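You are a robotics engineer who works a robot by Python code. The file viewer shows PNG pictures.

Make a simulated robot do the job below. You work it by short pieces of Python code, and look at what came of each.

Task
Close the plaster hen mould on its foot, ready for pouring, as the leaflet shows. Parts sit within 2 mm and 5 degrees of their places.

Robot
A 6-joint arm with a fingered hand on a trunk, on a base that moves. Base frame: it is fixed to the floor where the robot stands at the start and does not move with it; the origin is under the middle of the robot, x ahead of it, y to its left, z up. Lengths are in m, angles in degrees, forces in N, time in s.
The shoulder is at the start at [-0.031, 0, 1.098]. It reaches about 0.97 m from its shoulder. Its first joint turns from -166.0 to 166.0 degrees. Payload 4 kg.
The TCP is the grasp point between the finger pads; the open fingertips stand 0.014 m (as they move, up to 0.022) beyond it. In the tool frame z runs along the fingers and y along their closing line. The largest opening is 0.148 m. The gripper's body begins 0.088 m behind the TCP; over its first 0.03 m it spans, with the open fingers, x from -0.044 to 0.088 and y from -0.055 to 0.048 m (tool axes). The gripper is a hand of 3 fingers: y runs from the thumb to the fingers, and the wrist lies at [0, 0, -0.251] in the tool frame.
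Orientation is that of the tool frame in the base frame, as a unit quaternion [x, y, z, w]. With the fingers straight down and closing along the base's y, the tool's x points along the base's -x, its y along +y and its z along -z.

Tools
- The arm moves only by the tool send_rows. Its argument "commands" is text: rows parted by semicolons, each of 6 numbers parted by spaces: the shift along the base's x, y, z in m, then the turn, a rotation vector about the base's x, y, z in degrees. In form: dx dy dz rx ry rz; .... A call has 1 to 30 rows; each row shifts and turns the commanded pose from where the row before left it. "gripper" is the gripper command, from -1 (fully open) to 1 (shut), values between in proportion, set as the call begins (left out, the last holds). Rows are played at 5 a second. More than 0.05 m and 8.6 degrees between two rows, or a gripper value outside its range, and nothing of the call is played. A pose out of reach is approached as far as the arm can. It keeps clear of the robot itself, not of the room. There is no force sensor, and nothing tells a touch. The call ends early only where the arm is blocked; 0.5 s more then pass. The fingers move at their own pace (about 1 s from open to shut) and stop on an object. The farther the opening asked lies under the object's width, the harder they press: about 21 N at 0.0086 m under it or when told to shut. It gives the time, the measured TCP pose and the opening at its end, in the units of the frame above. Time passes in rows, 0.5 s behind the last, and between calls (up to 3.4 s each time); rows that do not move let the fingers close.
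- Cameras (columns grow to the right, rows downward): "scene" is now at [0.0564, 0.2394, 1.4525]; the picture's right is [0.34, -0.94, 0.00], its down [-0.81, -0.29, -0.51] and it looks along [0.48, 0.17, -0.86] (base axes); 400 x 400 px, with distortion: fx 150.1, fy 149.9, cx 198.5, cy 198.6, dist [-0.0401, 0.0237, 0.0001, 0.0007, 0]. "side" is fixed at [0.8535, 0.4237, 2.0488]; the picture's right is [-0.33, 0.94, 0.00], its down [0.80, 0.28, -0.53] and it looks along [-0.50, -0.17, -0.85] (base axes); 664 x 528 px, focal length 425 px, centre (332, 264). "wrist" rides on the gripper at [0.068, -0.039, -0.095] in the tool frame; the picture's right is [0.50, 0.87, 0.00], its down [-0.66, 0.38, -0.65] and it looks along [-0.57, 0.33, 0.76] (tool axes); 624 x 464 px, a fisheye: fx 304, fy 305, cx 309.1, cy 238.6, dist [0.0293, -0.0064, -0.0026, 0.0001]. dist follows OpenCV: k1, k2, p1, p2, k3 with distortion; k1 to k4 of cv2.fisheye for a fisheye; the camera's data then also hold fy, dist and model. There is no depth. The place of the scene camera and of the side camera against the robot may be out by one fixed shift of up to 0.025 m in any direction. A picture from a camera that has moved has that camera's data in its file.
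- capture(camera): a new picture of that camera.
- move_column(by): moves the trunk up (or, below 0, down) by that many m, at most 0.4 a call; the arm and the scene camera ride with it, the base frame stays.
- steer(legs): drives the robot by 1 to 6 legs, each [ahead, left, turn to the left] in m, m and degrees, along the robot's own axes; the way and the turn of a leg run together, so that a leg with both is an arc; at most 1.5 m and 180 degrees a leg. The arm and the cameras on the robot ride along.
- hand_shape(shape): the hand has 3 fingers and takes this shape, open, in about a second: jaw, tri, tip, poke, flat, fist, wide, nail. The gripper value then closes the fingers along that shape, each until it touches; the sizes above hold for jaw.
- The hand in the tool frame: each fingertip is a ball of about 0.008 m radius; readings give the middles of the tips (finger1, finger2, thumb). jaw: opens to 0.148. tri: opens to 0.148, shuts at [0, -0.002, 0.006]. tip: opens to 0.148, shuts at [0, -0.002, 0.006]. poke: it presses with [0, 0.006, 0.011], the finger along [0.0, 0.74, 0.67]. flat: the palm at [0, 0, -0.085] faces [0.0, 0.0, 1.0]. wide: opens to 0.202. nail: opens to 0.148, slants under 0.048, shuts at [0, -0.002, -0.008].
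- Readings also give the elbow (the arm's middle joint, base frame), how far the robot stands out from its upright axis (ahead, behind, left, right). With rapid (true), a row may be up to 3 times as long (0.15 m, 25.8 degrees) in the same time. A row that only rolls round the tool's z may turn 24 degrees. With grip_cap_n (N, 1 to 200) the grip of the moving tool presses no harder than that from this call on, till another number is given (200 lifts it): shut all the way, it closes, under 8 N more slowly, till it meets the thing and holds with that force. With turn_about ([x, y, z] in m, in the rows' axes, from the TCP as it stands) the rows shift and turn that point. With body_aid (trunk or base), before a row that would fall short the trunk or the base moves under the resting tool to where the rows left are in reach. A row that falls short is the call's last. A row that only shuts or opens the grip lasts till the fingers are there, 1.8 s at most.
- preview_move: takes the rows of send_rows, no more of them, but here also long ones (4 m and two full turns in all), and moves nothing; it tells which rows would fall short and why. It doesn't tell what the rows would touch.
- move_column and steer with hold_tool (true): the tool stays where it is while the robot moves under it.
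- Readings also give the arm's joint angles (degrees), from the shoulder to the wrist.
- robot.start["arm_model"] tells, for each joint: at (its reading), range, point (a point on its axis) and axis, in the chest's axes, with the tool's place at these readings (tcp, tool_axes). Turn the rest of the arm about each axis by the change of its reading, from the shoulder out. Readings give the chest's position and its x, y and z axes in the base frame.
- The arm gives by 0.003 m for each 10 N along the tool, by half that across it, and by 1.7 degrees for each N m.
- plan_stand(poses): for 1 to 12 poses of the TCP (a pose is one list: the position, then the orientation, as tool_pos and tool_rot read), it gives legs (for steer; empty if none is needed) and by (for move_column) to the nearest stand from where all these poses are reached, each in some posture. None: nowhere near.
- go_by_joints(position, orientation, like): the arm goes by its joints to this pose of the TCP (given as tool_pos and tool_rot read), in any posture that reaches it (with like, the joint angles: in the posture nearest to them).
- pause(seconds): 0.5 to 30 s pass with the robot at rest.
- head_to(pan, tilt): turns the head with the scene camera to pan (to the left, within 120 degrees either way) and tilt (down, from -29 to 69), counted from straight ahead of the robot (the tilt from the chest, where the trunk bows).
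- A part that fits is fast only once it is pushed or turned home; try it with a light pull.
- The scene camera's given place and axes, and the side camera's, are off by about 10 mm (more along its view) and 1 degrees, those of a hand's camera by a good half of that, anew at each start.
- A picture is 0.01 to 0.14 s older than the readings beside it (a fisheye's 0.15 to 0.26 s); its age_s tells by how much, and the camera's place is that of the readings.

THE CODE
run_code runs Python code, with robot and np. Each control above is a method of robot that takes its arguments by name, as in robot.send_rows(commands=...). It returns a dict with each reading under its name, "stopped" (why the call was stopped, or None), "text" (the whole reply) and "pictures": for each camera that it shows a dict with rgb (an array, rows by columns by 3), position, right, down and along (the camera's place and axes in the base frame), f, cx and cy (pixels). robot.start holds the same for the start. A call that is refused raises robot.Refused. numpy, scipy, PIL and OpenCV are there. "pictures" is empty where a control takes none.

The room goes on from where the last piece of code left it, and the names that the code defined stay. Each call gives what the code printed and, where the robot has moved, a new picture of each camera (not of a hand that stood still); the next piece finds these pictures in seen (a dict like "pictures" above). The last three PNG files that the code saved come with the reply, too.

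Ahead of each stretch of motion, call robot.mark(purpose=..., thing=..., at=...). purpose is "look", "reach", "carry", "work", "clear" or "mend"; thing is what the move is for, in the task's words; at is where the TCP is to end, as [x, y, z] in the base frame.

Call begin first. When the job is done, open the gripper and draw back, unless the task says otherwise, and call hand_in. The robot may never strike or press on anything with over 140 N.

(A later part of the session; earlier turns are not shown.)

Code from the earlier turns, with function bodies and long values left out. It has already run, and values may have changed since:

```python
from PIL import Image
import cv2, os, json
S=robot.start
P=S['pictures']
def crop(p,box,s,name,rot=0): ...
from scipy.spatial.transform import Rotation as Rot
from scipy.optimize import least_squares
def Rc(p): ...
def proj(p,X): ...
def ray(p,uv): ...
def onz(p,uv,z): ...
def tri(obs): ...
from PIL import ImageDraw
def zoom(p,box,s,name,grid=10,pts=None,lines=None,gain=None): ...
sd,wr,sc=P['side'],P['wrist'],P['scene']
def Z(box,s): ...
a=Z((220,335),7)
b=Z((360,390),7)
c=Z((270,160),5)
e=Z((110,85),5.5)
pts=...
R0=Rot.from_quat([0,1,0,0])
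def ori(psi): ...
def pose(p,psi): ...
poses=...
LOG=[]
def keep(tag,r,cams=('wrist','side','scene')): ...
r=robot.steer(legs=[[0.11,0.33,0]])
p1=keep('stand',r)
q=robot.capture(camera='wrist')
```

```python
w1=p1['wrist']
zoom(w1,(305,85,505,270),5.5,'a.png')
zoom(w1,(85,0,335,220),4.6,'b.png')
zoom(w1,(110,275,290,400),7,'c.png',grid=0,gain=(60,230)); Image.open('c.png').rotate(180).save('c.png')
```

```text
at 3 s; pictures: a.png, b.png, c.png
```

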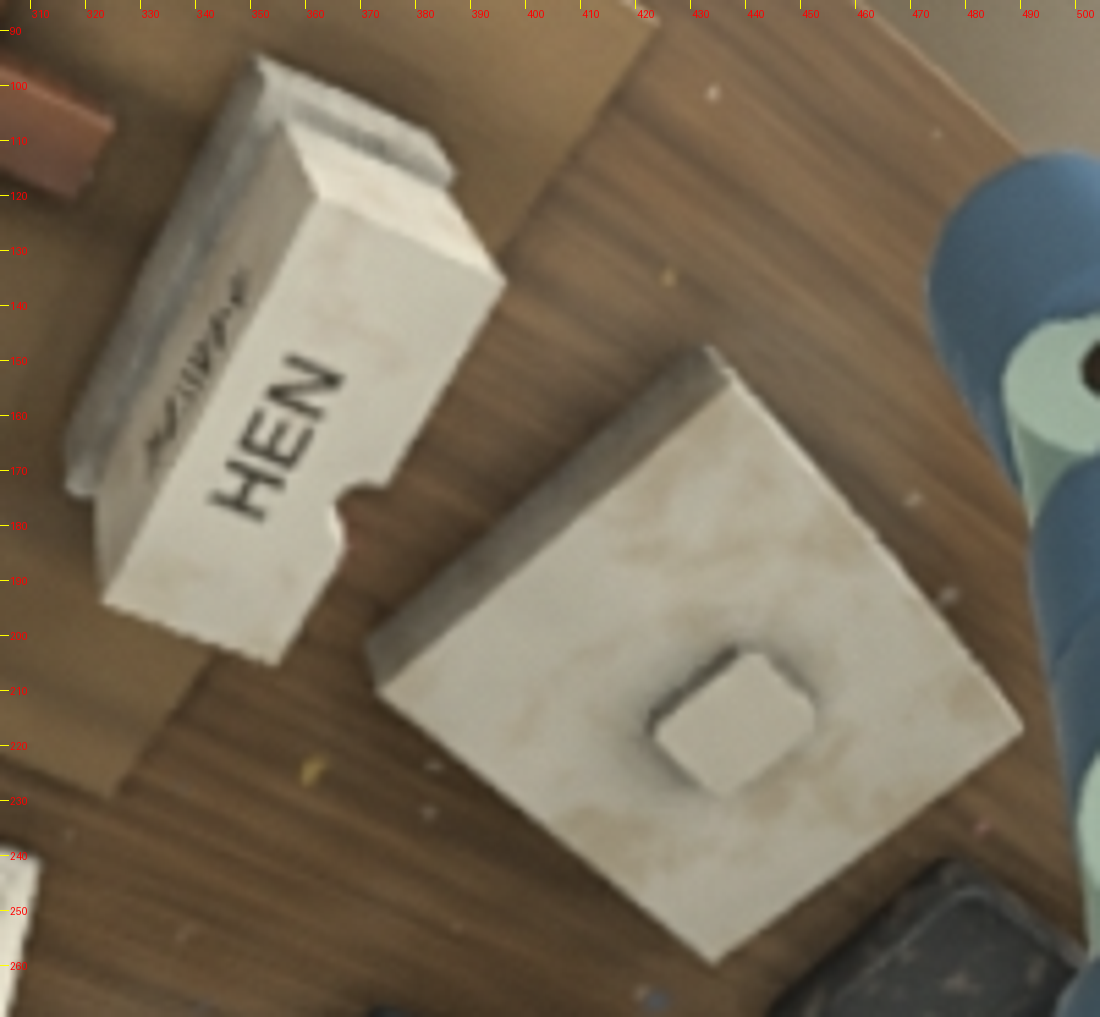

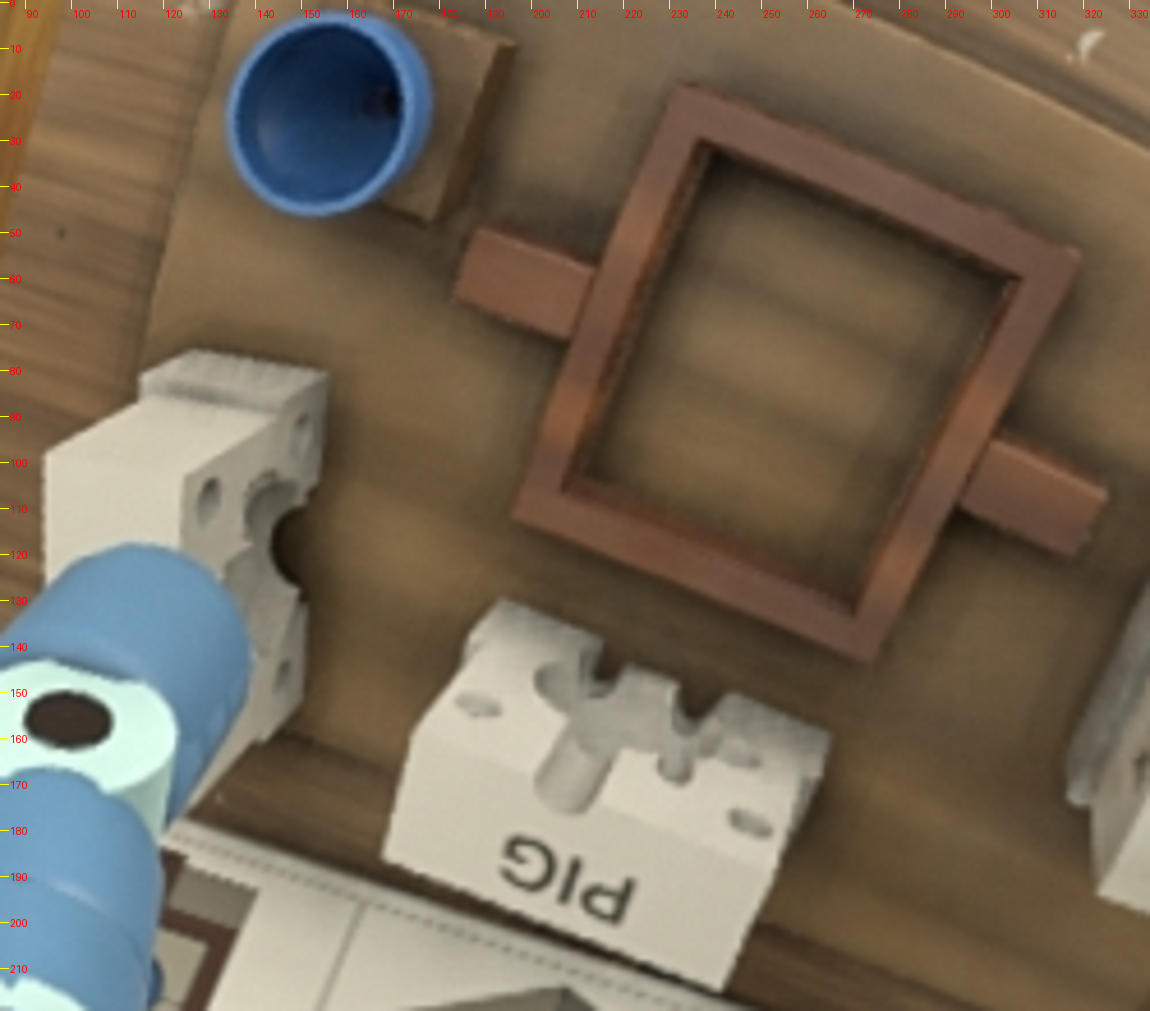

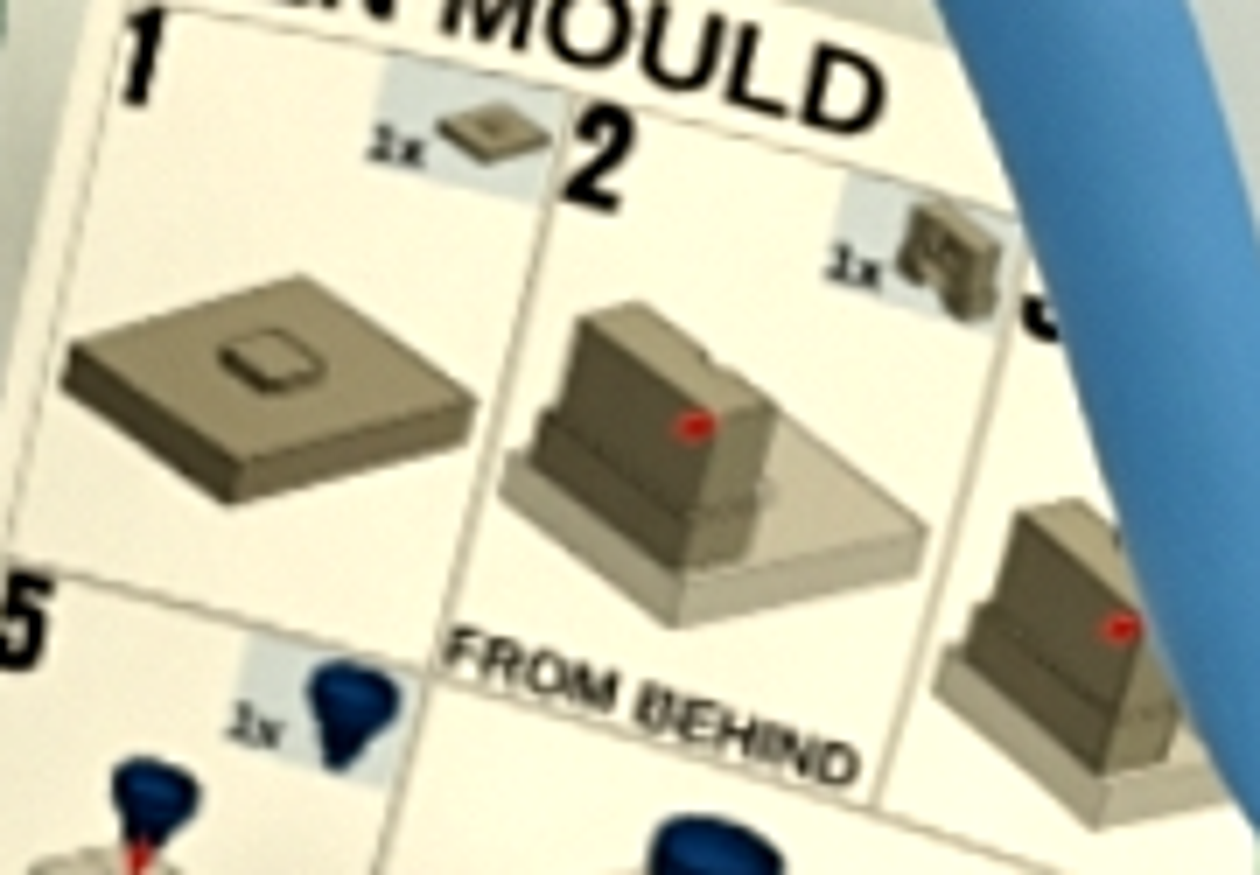

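```python
import copy
# views: name -> (picture, camera kind, tool rotation or None)
V={'w0':(P['wrist'],'wrist'),'sd':(P['side'],'side'),'s0':(P['scene'],'scene'),'w1':(p1['wrist'],'wrist'),'s1':(p1['scene'],'scene')}
def corr(p,d):  # d: 3 shifts (camera axes, m), 3 turns (camera axes, rad)
    q=dict(p); R=Rc(p); 
    u,_,vt=np.linalg.svd(R); R=u@vt
    q['position']=p['position']+d[:3]@R
    R2=Rot.from_rotvec(d[3:6]).as_matrix().T@R
    q['right'],q['down'],q['along']=R2
    return q
par=dict(zt=0.77,zm=0.773,
 Ax=.54,Ay=.41,Aa=8.,Bx=.64,By=.135,Ba=13.,Lt=.10,Tt=.041,H=.08,Lf=.115,Tf=.05,Hf=.025,Lm=.106,Tm=.044,
 Fx=.58,Fy=.57,Fa=-9.,FL=.17,FW=.125,FH=.025,
 Cx=.53,Cy=.25,Ca=3.,CL=.125,CW=.108,Cl=.105,Cw=.088,CH=.016,
 Ux=.5,Uy=.118,Uz=.82, Px=.63,Py=.25,Pa=92.,PT=.041, Kx=.41,Ky=.27)
for cam in('wrist','side','scene'):
    for i in range(6): par[f'{cam}{i}']=0.
def fr(x,y,a,z,pts):
    pts=np.atleast_2d(pts).astype(float); c_,s_=np.cos(np.radians(a)),np.sin(np.radians(a))
    return np.c_[x+c_*pts[:,0]-s_*pts[:,1],y+s_*pts[:,0]+c_*pts[:,1],z+pts[:,2]]
def halfpts(q):
    o={}
    for n,s_ in(('n',-1),('f',1)):
        o['t'+n+'o']=(s_*q['Lt']/2,-q['Tt'],q['H']); o['t'+n+'i']=(s_*q['Lt']/2,0,q['H'])
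        o['m'+n+'o']=(s_*q['Lm']/2,-q['Tm'],q['Hf']); o['m'+n+'i']=(s_*q['Lm']/2,0,q['Hf'])
        o['l'+n+'o']=(s_*q['Lf']/2,-q['Tf'],q['Hf']); o['l'+n+'i']=(s_*q['Lf']/2,0,q['Hf'])
        o['b'+n+'o']=(s_*q['Lf']/2,-q['Tf'],0); o['b'+n+'i']=(s_*q['Lf']/2,0,0)
    return o
def model(q):
    M={}
    hp=halfpts(q); ks=list(hp); hv=np.array([hp[k] for k in ks])
    for h in 'ABP':
        for k,X in zip(ks,fr(q[h+'x'],q[h+'y'],q[h+'a'],q['zm'],hv)): M[h+k]=X
    sq=[(-1,-1),(-1,1),(1,1),(1,-1)]
    for i,(a_,b_) in enumerate(sq):
        t=fr(q['Fx'],q['Fy'],q['Fa'],q['zt'],[(a_*q['FW']/2,b_*q['FL']/2,q['FH']),(a_*q['FW']/2,b_*q['FL']/2,0)])
        M[f'Ft{i+1}'],M[f'Fb{i+1}']=t
        t=fr(q['Cx'],q['Cy'],q['Ca'],q['zm'],[(a_*q['CL']/2,b_*q['CW']/2,q['CH']),(a_*q['Cl']/2,b_*q['Cw']/2,q['CH']),(a_*q['CL']/2,b_*q['CW']/2,0)])
        M[f'Co{i+1}'],M[f'Ci{i+1}'],M[f'Cb{i+1}']=t
    M['U']=np.array([q['Ux'],q['Uy'],q['Uz']]); M['K']=np.array([q['Kx'],q['Ky'],q['zt']])
    return M
a1=Z((305,85),5.5); b1=Z((85,0),4.6); e0=Z((140,135),8)
OBS=[]
def add(v,f,d,w=1):
    for k,xy in d.items(): OBS.append((v,k,np.array(f(*xy)),w))
add('w1',a1,dict(Atno=(321,195),Atni=(506,283),Atfo=(103,600),Atfi=(277,664),Abno=(258,55),Alni=(457,172),Abni=(432,130),Alfo=(68,488),Ft1=(737,385),Ft2=(1023,728),Ft3=(714,965),Ft4=(379,690),Fb1=(708,345),Fb4=(366,642)))
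add('w1',b1,dict(Co1=(678,88),Co2=(1081,255),Co3=(872,660),Co4=(513,514),Ci1=(700,138),Ci2=(1020,278),Ci3=(856,615),Ci4=(562,488),U=(322,117),Btno=(45,455),Btni=(184,474),K=(1088,45),Bbno=(195,350),Bbni=(329,372),Blno=(140,375)))
add('w0',c,dict(Btno=(155,513),Btni=(288,545),Btfo=(62,712),Btfi=(175,735),Atno=(1038,603),Atni=(1103,615),Atfo=(860,770),Atfi=(932,787),U=(432,258),Co1=(680,222),Co2=(912,347),Co4=(447,483),Co3=(692,578),Cb1=(660,182),K=(940,155),Bbno=(150,308),Bbni=(283,345),Abno=(958,420)))
add('sd',a,dict(Btno=(178,336),Btni=(278,347),Btfo=(115,592),Btfi=(215,603),Atno=(925,322),Atni=(1028,340),Atfo=(878,572),Atfi=(985,595),U=(361,172),Co1=(556,188),Co2=(790,250),Co4=(458,460),Co3=(708,535),K=(775,150)))
add('sd',b,dict(Ft1=(265,80),Ft2=(648,290),Ft3=(528,602),Ft4=(128,370)))
add('s0',e0,dict(Ft2=(128,245),Ft3=(240,133),Ft4=(425,210),Fb1=(326,355),U=(916,455),Atfo=(558,202),Atfi=(492,194),Abno=(529,412),Abni=(458,397)),0.7)
SIG={'wrist':(.004,.01),'side':(.02,.02),'scene':(.02,.02)}
def cams(q): return {v:corr(p,np.array([q[f'{k}{i}'] for i in range(6)])) for v,(p,k) in V.items()}
def priors(q):
    r_=[]
    for cam,(st,sr) in SIG.items():
        r_+=[q[f'{cam}{i}']/st for i in range(3)]+[q[f'{cam}{i}']/sr for i in range(3,6)]
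    r_.append((q['zm']-q['zt']-.003)/.002)
    return r_
def fit(par,free,resf,show=True):
    x0=np.array([par[k] for k in free]); sc_=np.array([1. if (k[-1]=='a' and len(k)==2) else .01 for k in free])
    def F(x):
        q=dict(par); q.update(zip(free,x)); return resf(q)
    s_=least_squares(F,x0,x_scale=sc_,loss='soft_l1',f_scale=1.5)
    q=dict(par); q.update(zip(free,map(float,s_.x)))
    C=np.linalg.pinv(s_.jac.T@s_.jac)
    if show: print('rms',np.sqrt(np.mean(s_.fun**2)),' '.join(f'{k}={q[k]:.4f}({np.sqrt(C[i,i]):.4f})' for i,k in enumerate(free)))
    return q
def res(q):
    M=model(q); C=cams(q)
    return np.r_[np.concatenate([(proj(C[v],M[k])[0]-uv)*w/.5 for v,k,uv,w in OBS]),priors(q)]
free=[k for k in par if k not in('Px','Py','Pa','PT','Lm','Tm')]
par=fit(par,free,res)
M=model(par);C=cams(par)
for v,k,uv,w in OBS:
    d=proj(C[v],M[k])[0]-uv
    if np.hypot(*d)>1: print(v,k,d)
```

```text
rms 0.8384030990764575 zt=0.7596(0.0043) zm=0.7666(0.0040) Ax=0.5380(0.0040) Ay=0.4248(0.0040) Aa=6.3471(0.2625) Bx=0.6388(0.0041) By=0.1399(0.0040) Ba=10.2453(0.3920) Lt=0.1011(0.0005) Tt=0.0420(0.0004) H=0.0858(0.0007) Lf=0.1118(0.0009) Tf=0.0467(0.0005) Hf=0.0306(0.0011) Fx=0.5685(0.0041) Fy=0.5925(0.0042) Fa=-10.6551(0.2208) FL=0.1714(0.0011) FW=0.1306(0.0008) FH=0.0243(0.0013) Cx=0.5286(0.0041) Cy=0.2570(0.0040) Ca=2.1127(0.1787) CL=0.1262(0.0007) CW=0.1101(0.0007) Cl=0.1041(0.0009) Cw=0.0895(0.0007) CH=0.0211(0.0010) Ux=0.5013(0.0041) Uy=0.1257(0.0040) Uz=0.8195(0.0041) Kx=0.4125(0.0042) Ky=0.2846(0.0040) wrist0=-0.0007(0.0039) wrist1=0.0002(0.0039) wrist2=0.0003(0.0039) wrist3=-0.0045(0.0031) wrist4=-0.0067(0.0021) wrist5=0.0122(0.0018) side0=0.0096(0.0106) side1=-0.0073(0.0108) side2=-0.0141(0.0057) side3=-0.0017(0.0084) side4=0.0075(0.0076) side5=0.0045(0.0034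) scene0=-0.0051(0.0127) scene1=0.0190(0.0136) scene2=0.0039(0.0082) scene3=-0.0151(0.0161) scene4=-0.0144(0.0148) scene5=-0.0001(0.0088)
w1 Co2 [-0.5952  0.925 ]
w0 Atni [1.3165 2.2703]
w0 Co4 [1.2629 0.4247]
w0 K [0.0441 1.4819]
at 3 s; pictures: none, as the robot has not moved
```

```python
def tool(r): return np.array(r['tool_pos']),Rot.from_quat(r['tool_rot'])
def tips(r):
    t,R=tool(r); return t+R.apply(np.array(r['fingertips']))
def ball(p,X,rad,n=40):
    d=X-p['position']; L=np.linalg.norm(d); d/=L
    u=np.cross(d,[0.3,0.2,1]);u/=np.linalg.norm(u);v=np.cross(d,u); t=np.linspace(0,2*np.pi,n)
    rr=rad/np.sqrt(1-(rad/L)**2)
    return proj(p,X+rr*(np.outer(np.cos(t),u)+np.outer(np.sin(t),v)))
r1=LOG[-1][1]
C=cams(par)
L=[ball(C['w1'],X,.008) for X in tips(r1)]
zoom(w1,(60,100,170,210),6,'t1.png',lines=L); zoom(w1,(255,290,365,400),6,'t2.png',lines=L); zoom(w1,(450,95,560,205),6,'t3.png',lines=L)
def cat(names,out):
    ims=[Image.open(n) for n in names]; W=sum(i.width for i in ims); im=Image.new('RGB',(W,max(i.height for i in ims))); x=0
    for i in ims: im.paste(i,(x,0)); x+=i.width
    im.save(out)
    for n in names: os.remove(n)
cat(['t1.png','t2.png','t3.png'],'a.png')
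t,R=tool(r1); print(R.inv().apply(w1['position']-t), R.inv().apply(Rc(w1)))
t,R=tool(LOG[0][1]); print(R.inv().apply(wr['position']-t), R.inv().apply(Rc(wr)))
```

```text
[ 0.0652 -0.04   -0.0951] [[ 0.501   0.8655 -0.0002]
 [-0.6544  0.3785 -0.6547]
 [-0.5665  0.328   0.7559]]
[ 0.0675 -0.0407 -0.0939] [[ 0.5003  0.8658  0.0012]
 [-0.6547  0.3792 -0.6539]
 [-0.5667  0.3264  0.7566]]
at 3 s; pictures: a.png
```

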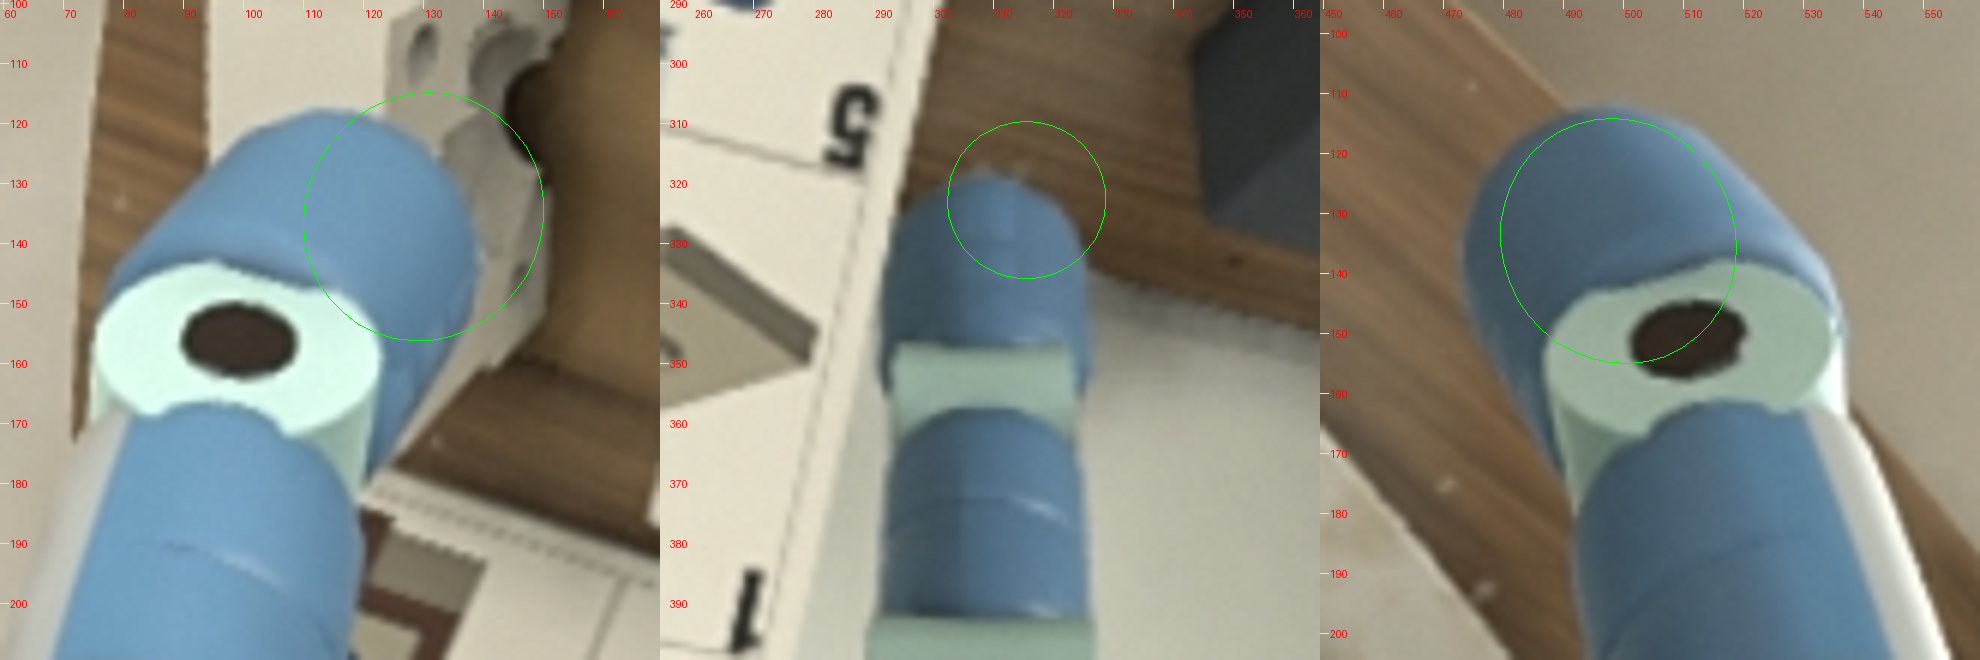

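```python
print(w1['position'],wr['position'])
CAMT=np.array([0.0676,-0.039,-0.095])
CAMR=np.array([[.5,np.sqrt(3)/2,0],[-.6547,.378,-.6547],[-.567,.3273,.756]])
camtool=dict(w1); camtool['position']=CAMT; camtool['right'],camtool['down'],camtool['along']=CAMR
TIP0=np.array(r1['fingertips'])
# outline points of the tip caps (pixels)
zt_=lambda bx,x0:(lambda x,y:(bx[0]+(x-x0)/6-.5,bx[1]+y/6-.5))
f3=zt_((60,100),0); f2=zt_((255,290),660); f1=zt_((450,95),1320)
TIPO=[(2,f3(*p_)) for p_ in[(275,122),(325,108),(375,116),(425,148),(462,200),(479,265)]]+[(1,f2(*p_)) for p_ in[(900,222),(935,187),(990,172),(1040,187),(1076,222)]]+[(0,f1(*p_)) for p_ in[(1461,255),(1475,190),(1510,140),(1560,112),(1610,104),(1665,116)]]
par.update(tr=.009,tz=0.)
def tipres(q):
    cq=corr(camtool,np.array([q[f'wrist{i}'] for i in range(6)])); o=[]
    for i,uv in TIPO:
        X=TIP0[i]+np.array([0,0,q['tz']]); d=ray(cq,uv)[0]; w=X-cq['position']
        o.append((np.linalg.norm(w-d*(w@d))-q['tr'])/.0006)
    return np.r_[o,q['tz']/.002]
free=[k for k in par if k not in('Px','Py','Pa','PT','Lm','Tm')]
par=fit(par,free,lambda q:np.r_[res(q),tipres(q)])
print(tipres(par))
```

```text
[0.4282 0.2773 1.1607] [ 0.3172 -0.0518  1.1602]
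rms 0.8410511997381307 zt=0.7515(0.0028) zm=0.7587(0.0024) Ax=0.5372(0.0008) Ay=0.4277(0.0007) Aa=6.1833(0.2570) Bx=0.6376(0.0010) By=0.1422(0.0008) Ba=10.1640(0.3977) Lt=0.1009(0.0005) Tt=0.0421(0.0004) H=0.0858(0.0007) Lf=0.1124(0.0009) Tf=0.0467(0.0005) Hf=0.0306(0.0012) Fx=0.5675(0.0011) Fy=0.5957(0.0013) Fa=-10.7821(0.2160) FL=0.1717(0.0012) FW=0.1308(0.0008) FH=0.0242(0.0013) Cx=0.5272(0.0010) Cy=0.2596(0.0006) Ca=2.0449(0.1787) CL=0.1261(0.0007) CW=0.1103(0.0007) Cl=0.1041(0.0009) Cw=0.0896(0.0007) CH=0.0212(0.0011) Ux=0.4999(0.0010) Uy=0.1282(0.0008) Uz=0.8121(0.0025) Kx=0.4108(0.0012) Ky=0.2874(0.0008) wrist0=0.0014(0.0004) wrist1=-0.0026(0.0017) wrist2=0.0065(0.0017) wrist3=0.0006(0.0027) wrist4=-0.0050(0.0021) wrist5=0.0147(0.0017) side0=0.0106(0.0103) side1=-0.0024(0.0104) side2=-0.0098(0.0047) side3=-0.0005(0.0083) side4=0.0093(0.0076) side5=0.0050(0.0034) scene0=-0.0073(0.0127) scene1=0.0210(0.0139) scene2=0.0085(0.0078) scene3=-0.0180(0.0167) scene4=-0.0155(0.0149) scene5=0.0007(0.0088) tr=0.0107(0.0007) tz=-0.0014(0.0021)
[-0.6865  0.1977  0.4802  0.4385  0.3898  0.4859 -1.0338 -0.8946 -0.7509 -0.9036 -0.91   -0.0502  0.6173  1.0177  0.8339  0.554  -0.0579 -0.7145]
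at 3 s; pictures: none, as the robot has not moved
```

```python
def rect(p,O,U,W,ur,wr_,s=0.0002,name=None,gain=None,grid=.01):
    us=np.arange(ur[0],ur[1],s); ws=np.arange(wr_[1],wr_[0],-s)
    G=np.array(O)+us[None,:,None]*np.array(U)+ws[:,None,None]*np.array(W)
    uv=proj(p,G.reshape(-1,3)).reshape(len(ws),len(us),2).astype(np.float32)
    im=cv2.remap(p['rgb'],uv[...,0],uv[...,1],cv2.INTER_CUBIC)
    if gain is not None: im=np.clip((im.astype(float)-gain[0])*255/(gain[1]-gain[0]),0,255).astype(np.uint8)
    im=Image.fromarray(im); d=ImageDraw.Draw(im)
    if grid:
      for u in np.arange(np.ceil(ur[0]/grid),ur[1]/grid)*grid:
        for w in np.arange(np.ceil(wr_[0]/grid),wr_[1]/grid)*grid:
            x,y=(u-ur[0])/s,(wr_[1]-w)/s; k=3 if (abs(u)<1e-6 or abs(w)<1e-6) else 1
            d.line([(x-k,y),(x+k,y)],fill=(255,0,0)); d.line([(x,y-k),(x,y+k)],fill=(255,0,0))
    if name: im.save(name)
    return im
def ax(a_): return np.array([np.cos(np.radians(a_)),np.sin(np.radians(a_)),0])
C=cams(par)
for n,v,h in(('t1.png','w1','B'),('t2.png','s1','B'),('t3.png','s1','A')):
    rect(C[v],(par[h+'x'],par[h+'y'],par['zm']),ax(par[h+'a']),(0,0,1),(-.065,.065),(-.01,.1),name=n,gain=(60,230) if v=='w1' else (100,255))
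cat(['t1.png','t2.png','t3.png'],'a.png')
rect(C['w1'],(par['Fx'],par['Fy'],par['zt']+par['FH']+.006),ax(par['Fa']),ax(par['Fa']+90),(-.08,.08),(-.1,.1),name='t1.png')
rect(C['sd'],(par['Fx'],par['Fy'],par['zt']+par['FH']+.006),ax(par['Fa']),ax(par['Fa']+90),(-.08,.08),(-.1,.1),name='t2.png')
cat(['t1.png','t2.png'],'b.png')
```

```text
at 3 s; pictures: a.png, b.png
```

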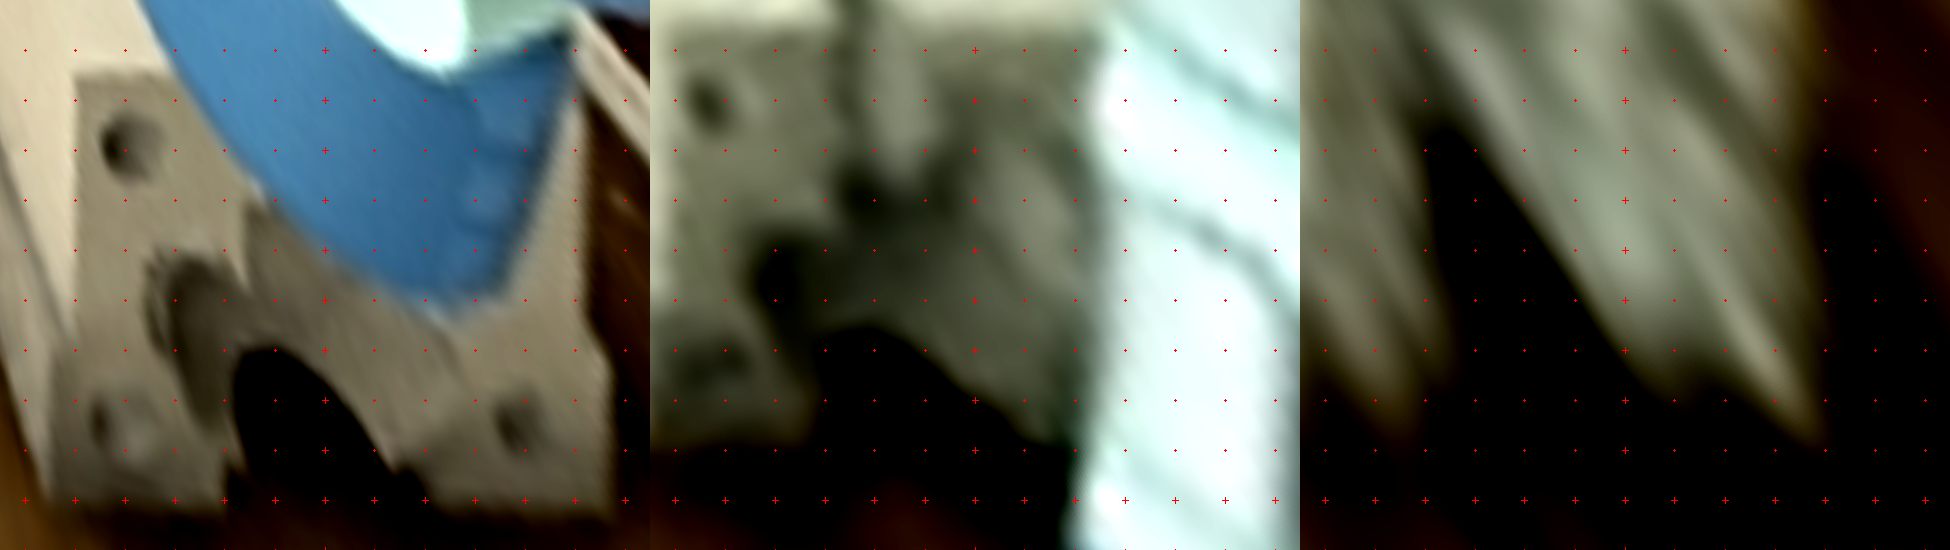

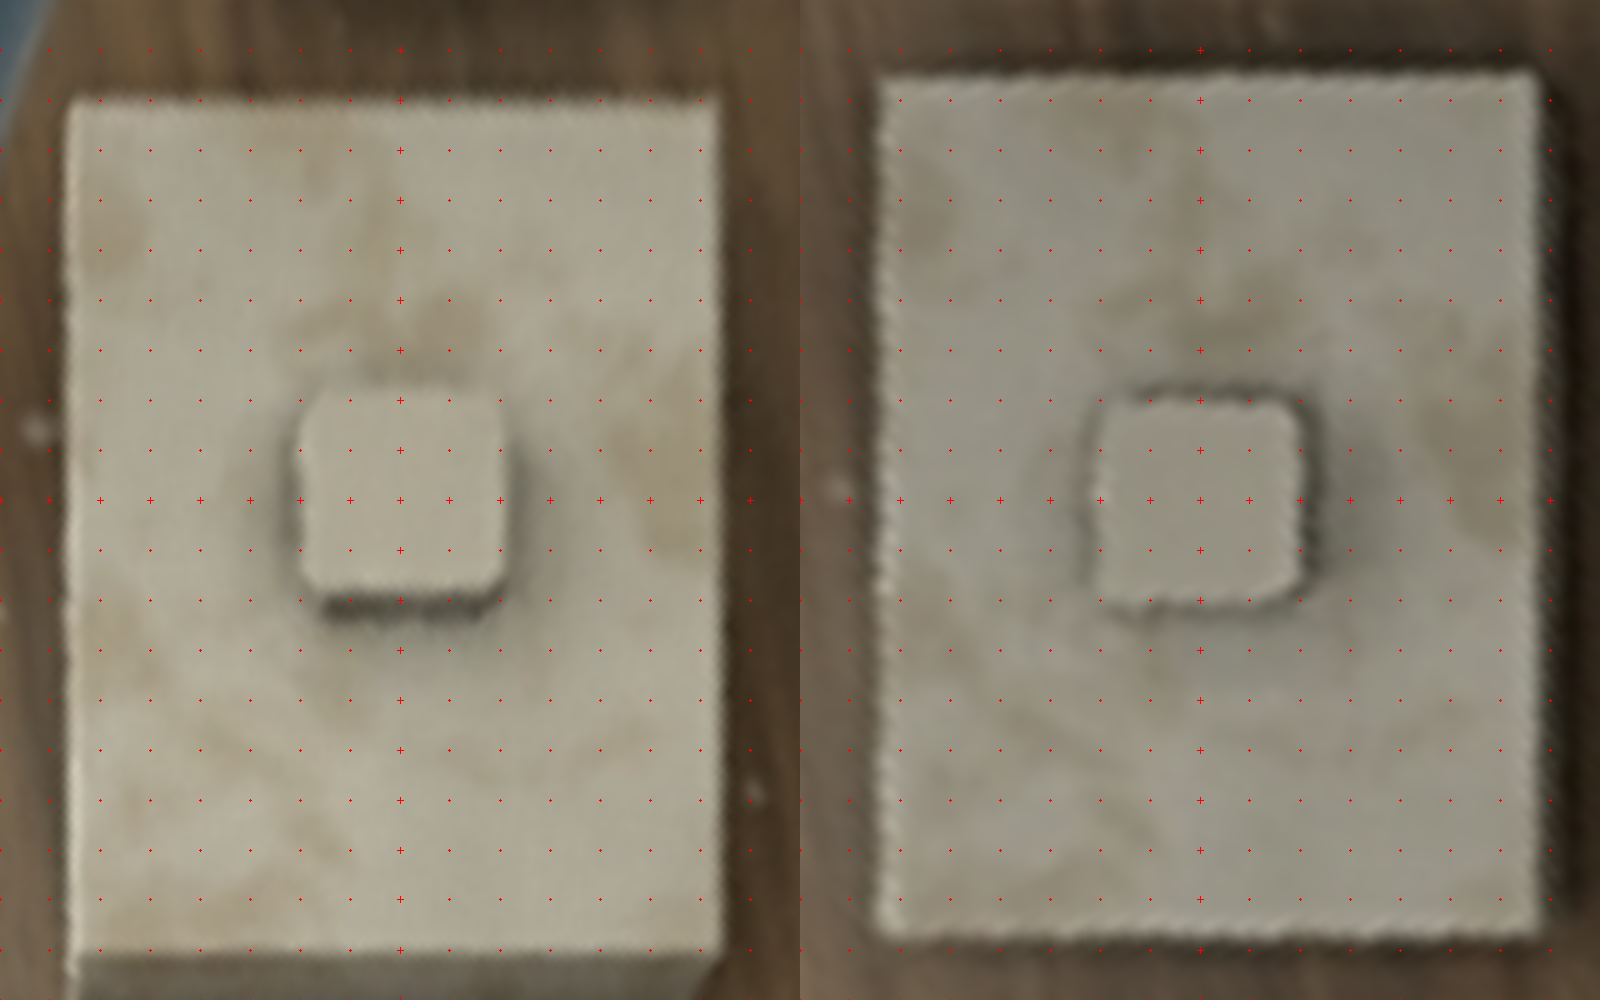

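```python
CMD={'p':np.array([0.4952,0.3165,1.0657]),'R':ori(0)}
def rows_for(way,step=0.035,astep=8.2,ease=True):
    # way: list of (pos, psi or Rotation, optional extra-turn), straight pieces
    rows=[]; p_=CMD['p'].copy(); R_=CMD['R']
    for w_ in way:
        p2=np.array(w_[0],float); R2=ori(w_[1]) if not isinstance(w_[1],Rot) else w_[1]
        st=w_[2] if len(w_)>2 else step
        rv=(R2*R_.inv()).as_rotvec(degrees=True)
        n=max(1,int(np.ceil(max(np.linalg.norm(p2-p_)/st,np.linalg.norm(rv)/astep)-1e-9)))
        rows+= [np.r_[(p2-p_)/n,rv/n]]*n
        p_,R_=p2,R2
    return rows,p_,R_
def txt(rows): return '; '.join(' '.join(f'{x:.5f}' for x in r_) for r_ in rows)
def brief(r):
    t,R=tool(r); e_=(R*CMD['R'].inv()).as_rotvec(degrees=True)
    print('t',r['time_s'],'pos',t,'err',np.round((t-CMD['p'])*1000,1),'rot err',np.round(e_,2),'gap',r['finger_gap'],'stopped',r['stopped'],'\n joints',r['joint angles'],'tips',r['fingertips'])
def go(way,grip=None,step=0.035,extra=0,preview=False,**kw):
    rows,p2,R2=rows_for(way,step); rows+=[np.zeros(6)]*extra
    if preview: print(len(rows),robot.preview_move(commands=txt(rows))['text']); return
    if grip is not None: kw['gripper']=grip
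    r=robot.send_rows(commands=txt(rows),**kw)
    CMD['p'],CMD['R']=p2,R2; brief(r)
    if r['stopped']: print(r['text'])
    return r
def gv(r_): return float(1-2*(2*(r_-0.008))/0.148)
Ahov=fr(par['Ax'],par['Ay'],par['Aa'],0.915,[(0.010,-0.034,0)])[0]; print(Ahov)
mid=np.array([0.525,0.357,0.985])
go([(mid,-87),(Ahov,par['Aa']-180)],preview=True)
robot.mark(purpose='reach',thing='first hen half',at=[float(Ahov[0]),float(Ahov[1]),0.84])
r=go([(mid,-87)],grip=gv(.054))
p2=keep('mid',r); print(p2['wrist']['position'])
r=go([(Ahov,par['Aa']-180)])
p3=keep('Ahov',r); print(p3['wrist']['position'])
Image.fromarray(p2['wrist']['rgb']).resize((1248,928),Image.BICUBIC).save('a.png')
Image.fromarray(p3['wrist']['rgb']).resize((1248,928),Image.BICUBIC).save('b.png')
```

```text
[0.5508 0.395  0.915 ]
22 every row is in reach
fingertips at the last pose, as now bent (base frame): [[0.624, 0.361, 0.909], [0.483, 0.346, 0.909], [0.541, 0.476, 0.91]]
t 5.9 pos [0.525  0.3561 0.9853] err [ 0.  -0.9  0.3] rot err [-0.25  0.07 -0.16] gap 0.0915 stopped None 
 joints [-4.2, 10.9, 0.0, 111.9, -1.1, 48.3, 1.8] tips [[0.0471, 0.0276, 0.0065], [-0.0469, 0.0273, 0.0058], [-0.0001, -0.0545, 0.006]]
[0.4836 0.4223 1.0807]
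t 8.6 pos [0.5486 0.3938 0.9154] err [-2.2 -1.2  0.4] rot err [-0.24  0.22 -0.34] gap 0.0915 stopped None 
 joints [-8.6, 21.3, 0.0, 109.1, -2.3, 41.0, 94.1] tips [[0.0471, 0.0276, 0.0065], [-0.0469, 0.0273, 0.0058], [-0.0001, -0.0545, 0.006]]
[0.6133 0.4396 1.0101]
at 9 s; pictures: scene, wrist, side, a.png, b.png
```

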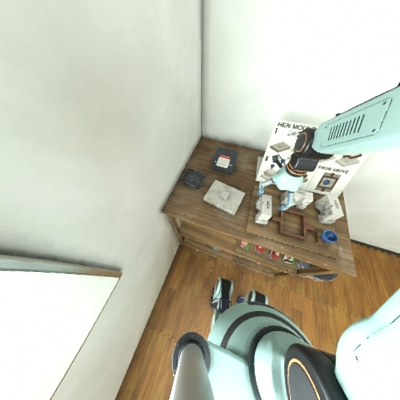

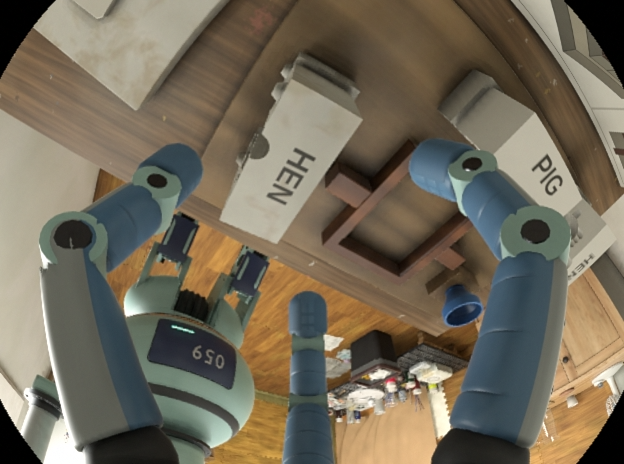

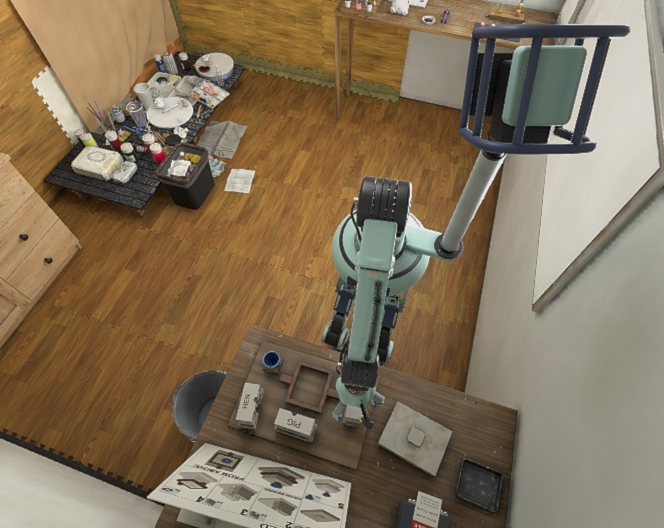

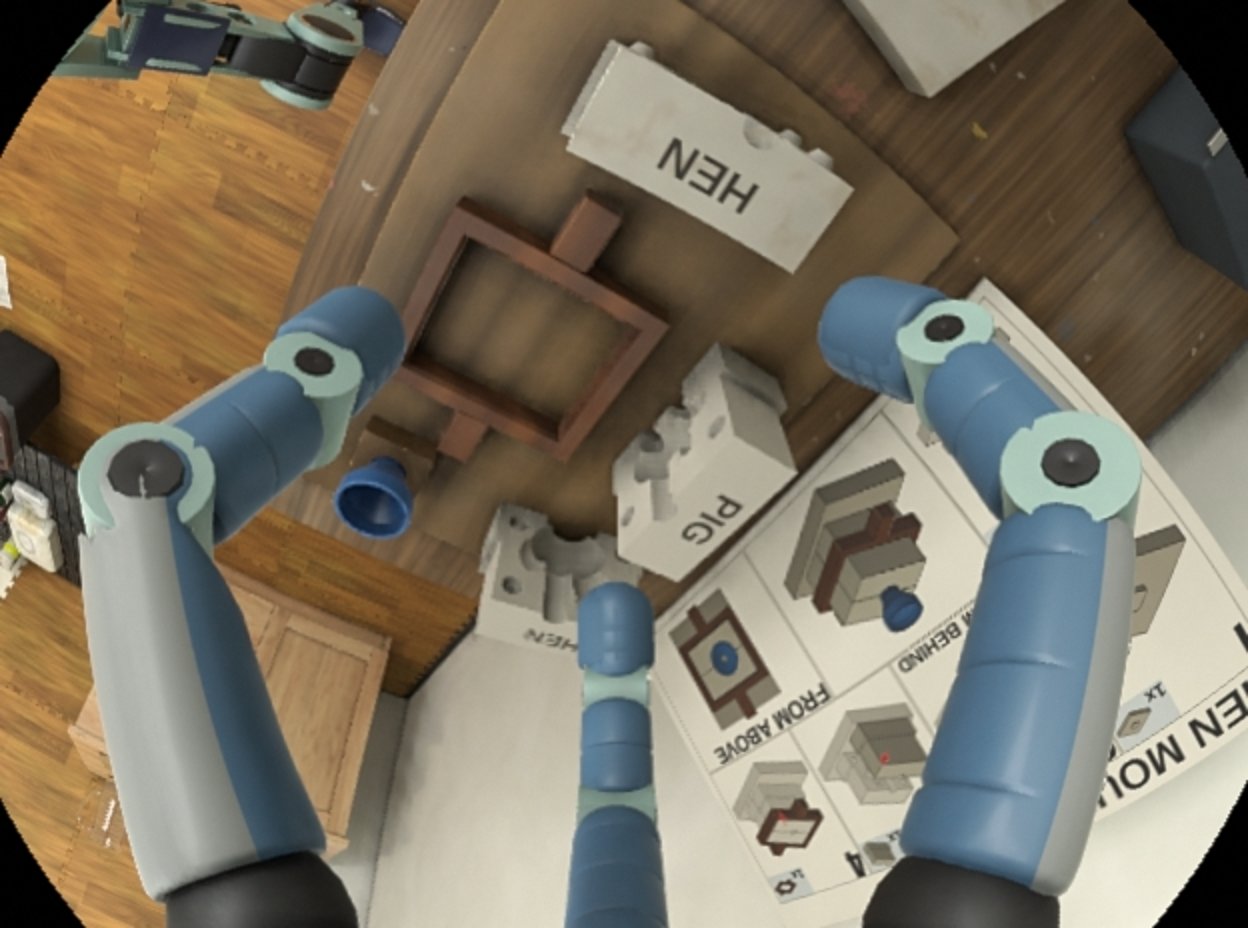

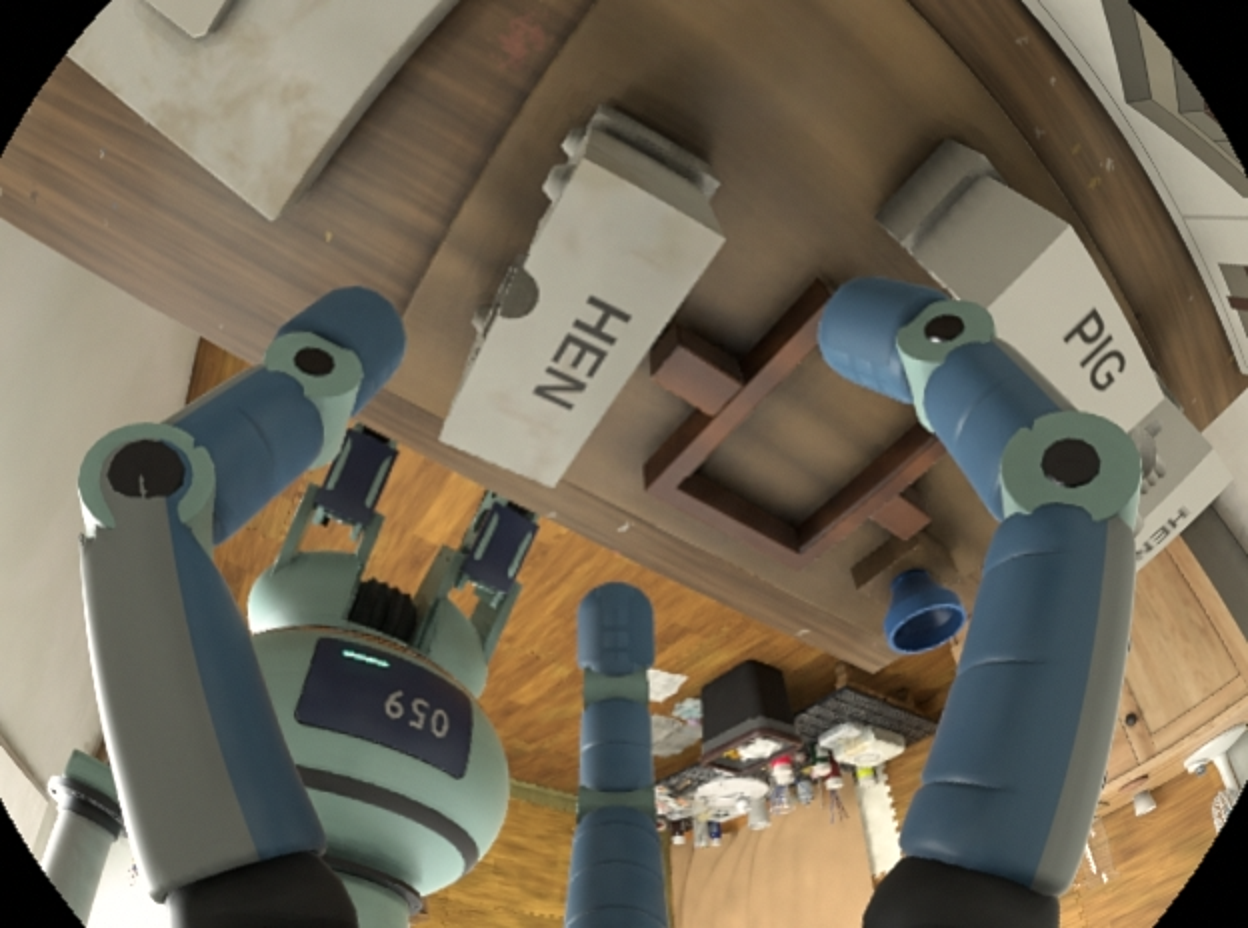

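```python
V['w2']=(p2['wrist'],'wrist'); V['w3']=(p3['wrist'],'wrist')
d2=Z((0,0),2)
add('w2',d2,dict(Atno=(567,148),Atfo=(792,272),Atfi=(853,189),Ft4=(928,97),Co2=(458,204),Co3=(668,326),Co4=(564,461),Ci2=(468,234),Ci3=(637,329),Ci4=(556,441),U=(373,504),Btno=(475,635),K=(368,187)),.8)
add('w3',d2,dict(Atno=(553,487),Atni=(440,439),Atfo=(725,240),Atfi=(583,158),Ft1=(272,220),Ft2=(68,56),Co2=(645,490),Ci2=(679,487),Ci1=(799,551),U=(925,628),K=(625,527),Alfo=(720,185)),.8)
def addview(v):
    for i in range(6): par.setdefault(f'{v}_{i}',0.)
for v in('w0','w1','w2','w3'): addview(v)
def cams(q):
    o={}
    for v,(p,k) in V.items():
        cq=corr(p,np.array([q[f'{k}{i}'] for i in range(6)]))
        if f'{v}_0' in q: cq=corr(cq,np.array([q[f'{v}_{i}'] for i in range(6)]))
        o[v]=cq
    return o
def priors(q):
    r_=[]
    for cam,(st,sr) in SIG.items():
        r_+=[q[f'{cam}{i}']/st for i in range(3)]+[q[f'{cam}{i}']/sr for i in range(3,6)]
    for v in V:
        if f'{v}_0' in q: r_+=[q[f'{v}_{i}']/.0006 for i in range(3)]+[q[f'{v}_{i}']/.002 for i in range(3,6)]
    r_.append((q['zm']-q['zt']-.003)/.002)
    return r_
free=[k for k in par if k not in('Px','Py','Pa','PT','Lm','Tm')]
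par=fit(par,free,lambda q:np.r_[res(q),.5*tipres(q)])
M=model(par);C=cams(par)
for v,k,uv,w in OBS:
    d=proj(C[v],M[k])[0]-uv
    if np.hypot(*d)>1: print(v,k,d)
def seg(p,X,Y,n=12): return proj(p,np.linspace(X,Y,n))
HE=[('tno','tni'),('tni','tfi'),('tfi','tfo'),('tfo','tno'),('tno','mno'),('tni','mni'),('tfo','mfo'),('tfi','mfi'),('lno','lni'),('lfo','lfi'),('lno','lfo'),('lno','bno'),('lni','bni'),('lfo','bfo'),('lfi','bfi'),('bno','bni'),('bfo','bfi'),('bno','bfo'),('bni','bfi')]
def wire(p,M,hs='AB',foot=True,collar=True):
    L=[seg(p,M[h+a_],M[h+b_]) for h in hs for a_,b_ in HE]
    for n in (['Ft','Fb'] if foot else [])+(['Co','Ci'] if collar else []):
        L+=[seg(p,M[f'{n}{i+1}'],M[f'{n}{(i+1)%4+1}']) for i in range(4)]
    return L
zoom(p3['wrist'],(0,0,480,300),2.6,'a.png',grid=0,lines=wire(C['w3'],M))
zoom(p2['wrist'],(150,0,540,340),3,'b.png',grid=0,lines=wire(C['w2'],M))
```

```text
rms 2.843612800669905 zt=0.7564(0.0040) zm=0.7661(0.0039) Ax=0.5341(0.0007) Ay=0.4223(0.0008) Aa=5.5982(0.2755) Bx=0.6311(0.0010) By=0.1399(0.0009) Ba=9.8554(0.4399) Lt=0.0996(0.0005) Tt=0.0417(0.0003) H=0.0853(0.0008) Lf=0.1110(0.0009) Tf=0.0466(0.0004) Hf=0.0307(0.0011) Fx=0.5653(0.0014) Fy=0.5876(0.0017) Fa=-11.2628(0.2989) FL=0.1678(0.0013) FW=0.1296(0.0009) FH=0.0241(0.0012) Cx=0.5231(0.0007) Cy=0.2566(0.0006) Ca=1.3913(0.2583) CL=0.1247(0.0007) CW=0.1104(0.0006) Cl=0.1021(0.0007) Cw=0.0886(0.0006) CH=0.0195(0.0009) Ux=0.4944(0.0010) Uy=0.1269(0.0009) Uz=0.8193(0.0039) Kx=0.4077(0.0010) Ky=0.2850(0.0008) wrist0=0.0010(0.0006) wrist1=-0.0011(0.0025) wrist2=0.0035(0.0027) wrist3=0.0047(0.0025) wrist4=-0.0006(0.0026) wrist5=0.0115(0.0037) side0=0.0100(0.0101) side1=-0.0044(0.0097) side2=0.0039(0.0058) side3=-0.0002(0.0077) side4=0.0101(0.0077) side5=0.0136(0.0048) scene0=-0.0081(0.0121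) scene1=0.0185(0.0138) scene2=0.0115(0.0081) scene3=-0.0201(0.0169) scene4=-0.0102(0.0144) scene5=0.0048(0.0092) tr=0.0117(0.0013) tz=-0.0050(0.0038) w0_0=0.0001(0.0006) w0_1=0.0001(0.0006) w0_2=-0.0000(0.0006) w0_3=-0.0014(0.0018) w0_4=-0.0015(0.0021) w0_5=0.0052(0.0039) w1_0=0.0003(0.0006) w1_1=-0.0006(0.0007) w1_2=0.0001(0.0005) w1_3=0.0027(0.0022) w1_4=-0.0113(0.0030) w1_5=0.0079(0.0039) w2_0=-0.0004(0.0006) w2_1=0.0006(0.0006) w2_2=0.0001(0.0005) w2_3=-0.0012(0.0019) w2_4=0.0047(0.0030) w2_5=-0.0361(0.0047) w3_0=0.0000(0.0006) w3_1=-0.0004(0.0006) w3_2=-0.0005(0.0006) w3_3=0.0006(0.0019) w3_4=0.0026(0.0025) w3_5=-0.0085(0.0050)
w1 Alfo [-0.214   1.0921]
w1 Co2 [-0.0542  1.4383]
w0 Btfi [0.9666 0.7244]
w0 Atni [0.9341 2.7031]
w0 U [ 1.0124 -0.1109]
w0 Co1 [-0.6931 -1.463 ]
w2 Atno [-0.982  -0.2992]
w2 Ft4 [ 0.9702 -0.9671]
w2 Co2 [-0.528   1.1025]
w2 U [0.1618 2.1466]
w3 Atfo [-1.3156 -0.3232]
w3 Atfi [0.102  1.0067]
w3 Ft1 [0.979 0.955]
w3 Ft2 [-17.9734 -15.4879]
w3 Ci1 [1.3986 0.7673]
w3 U [ 1.6922 -0.96  ]
w3 K [0.2057 1.4347]
at 9 s; pictures: a.png, b.png
```

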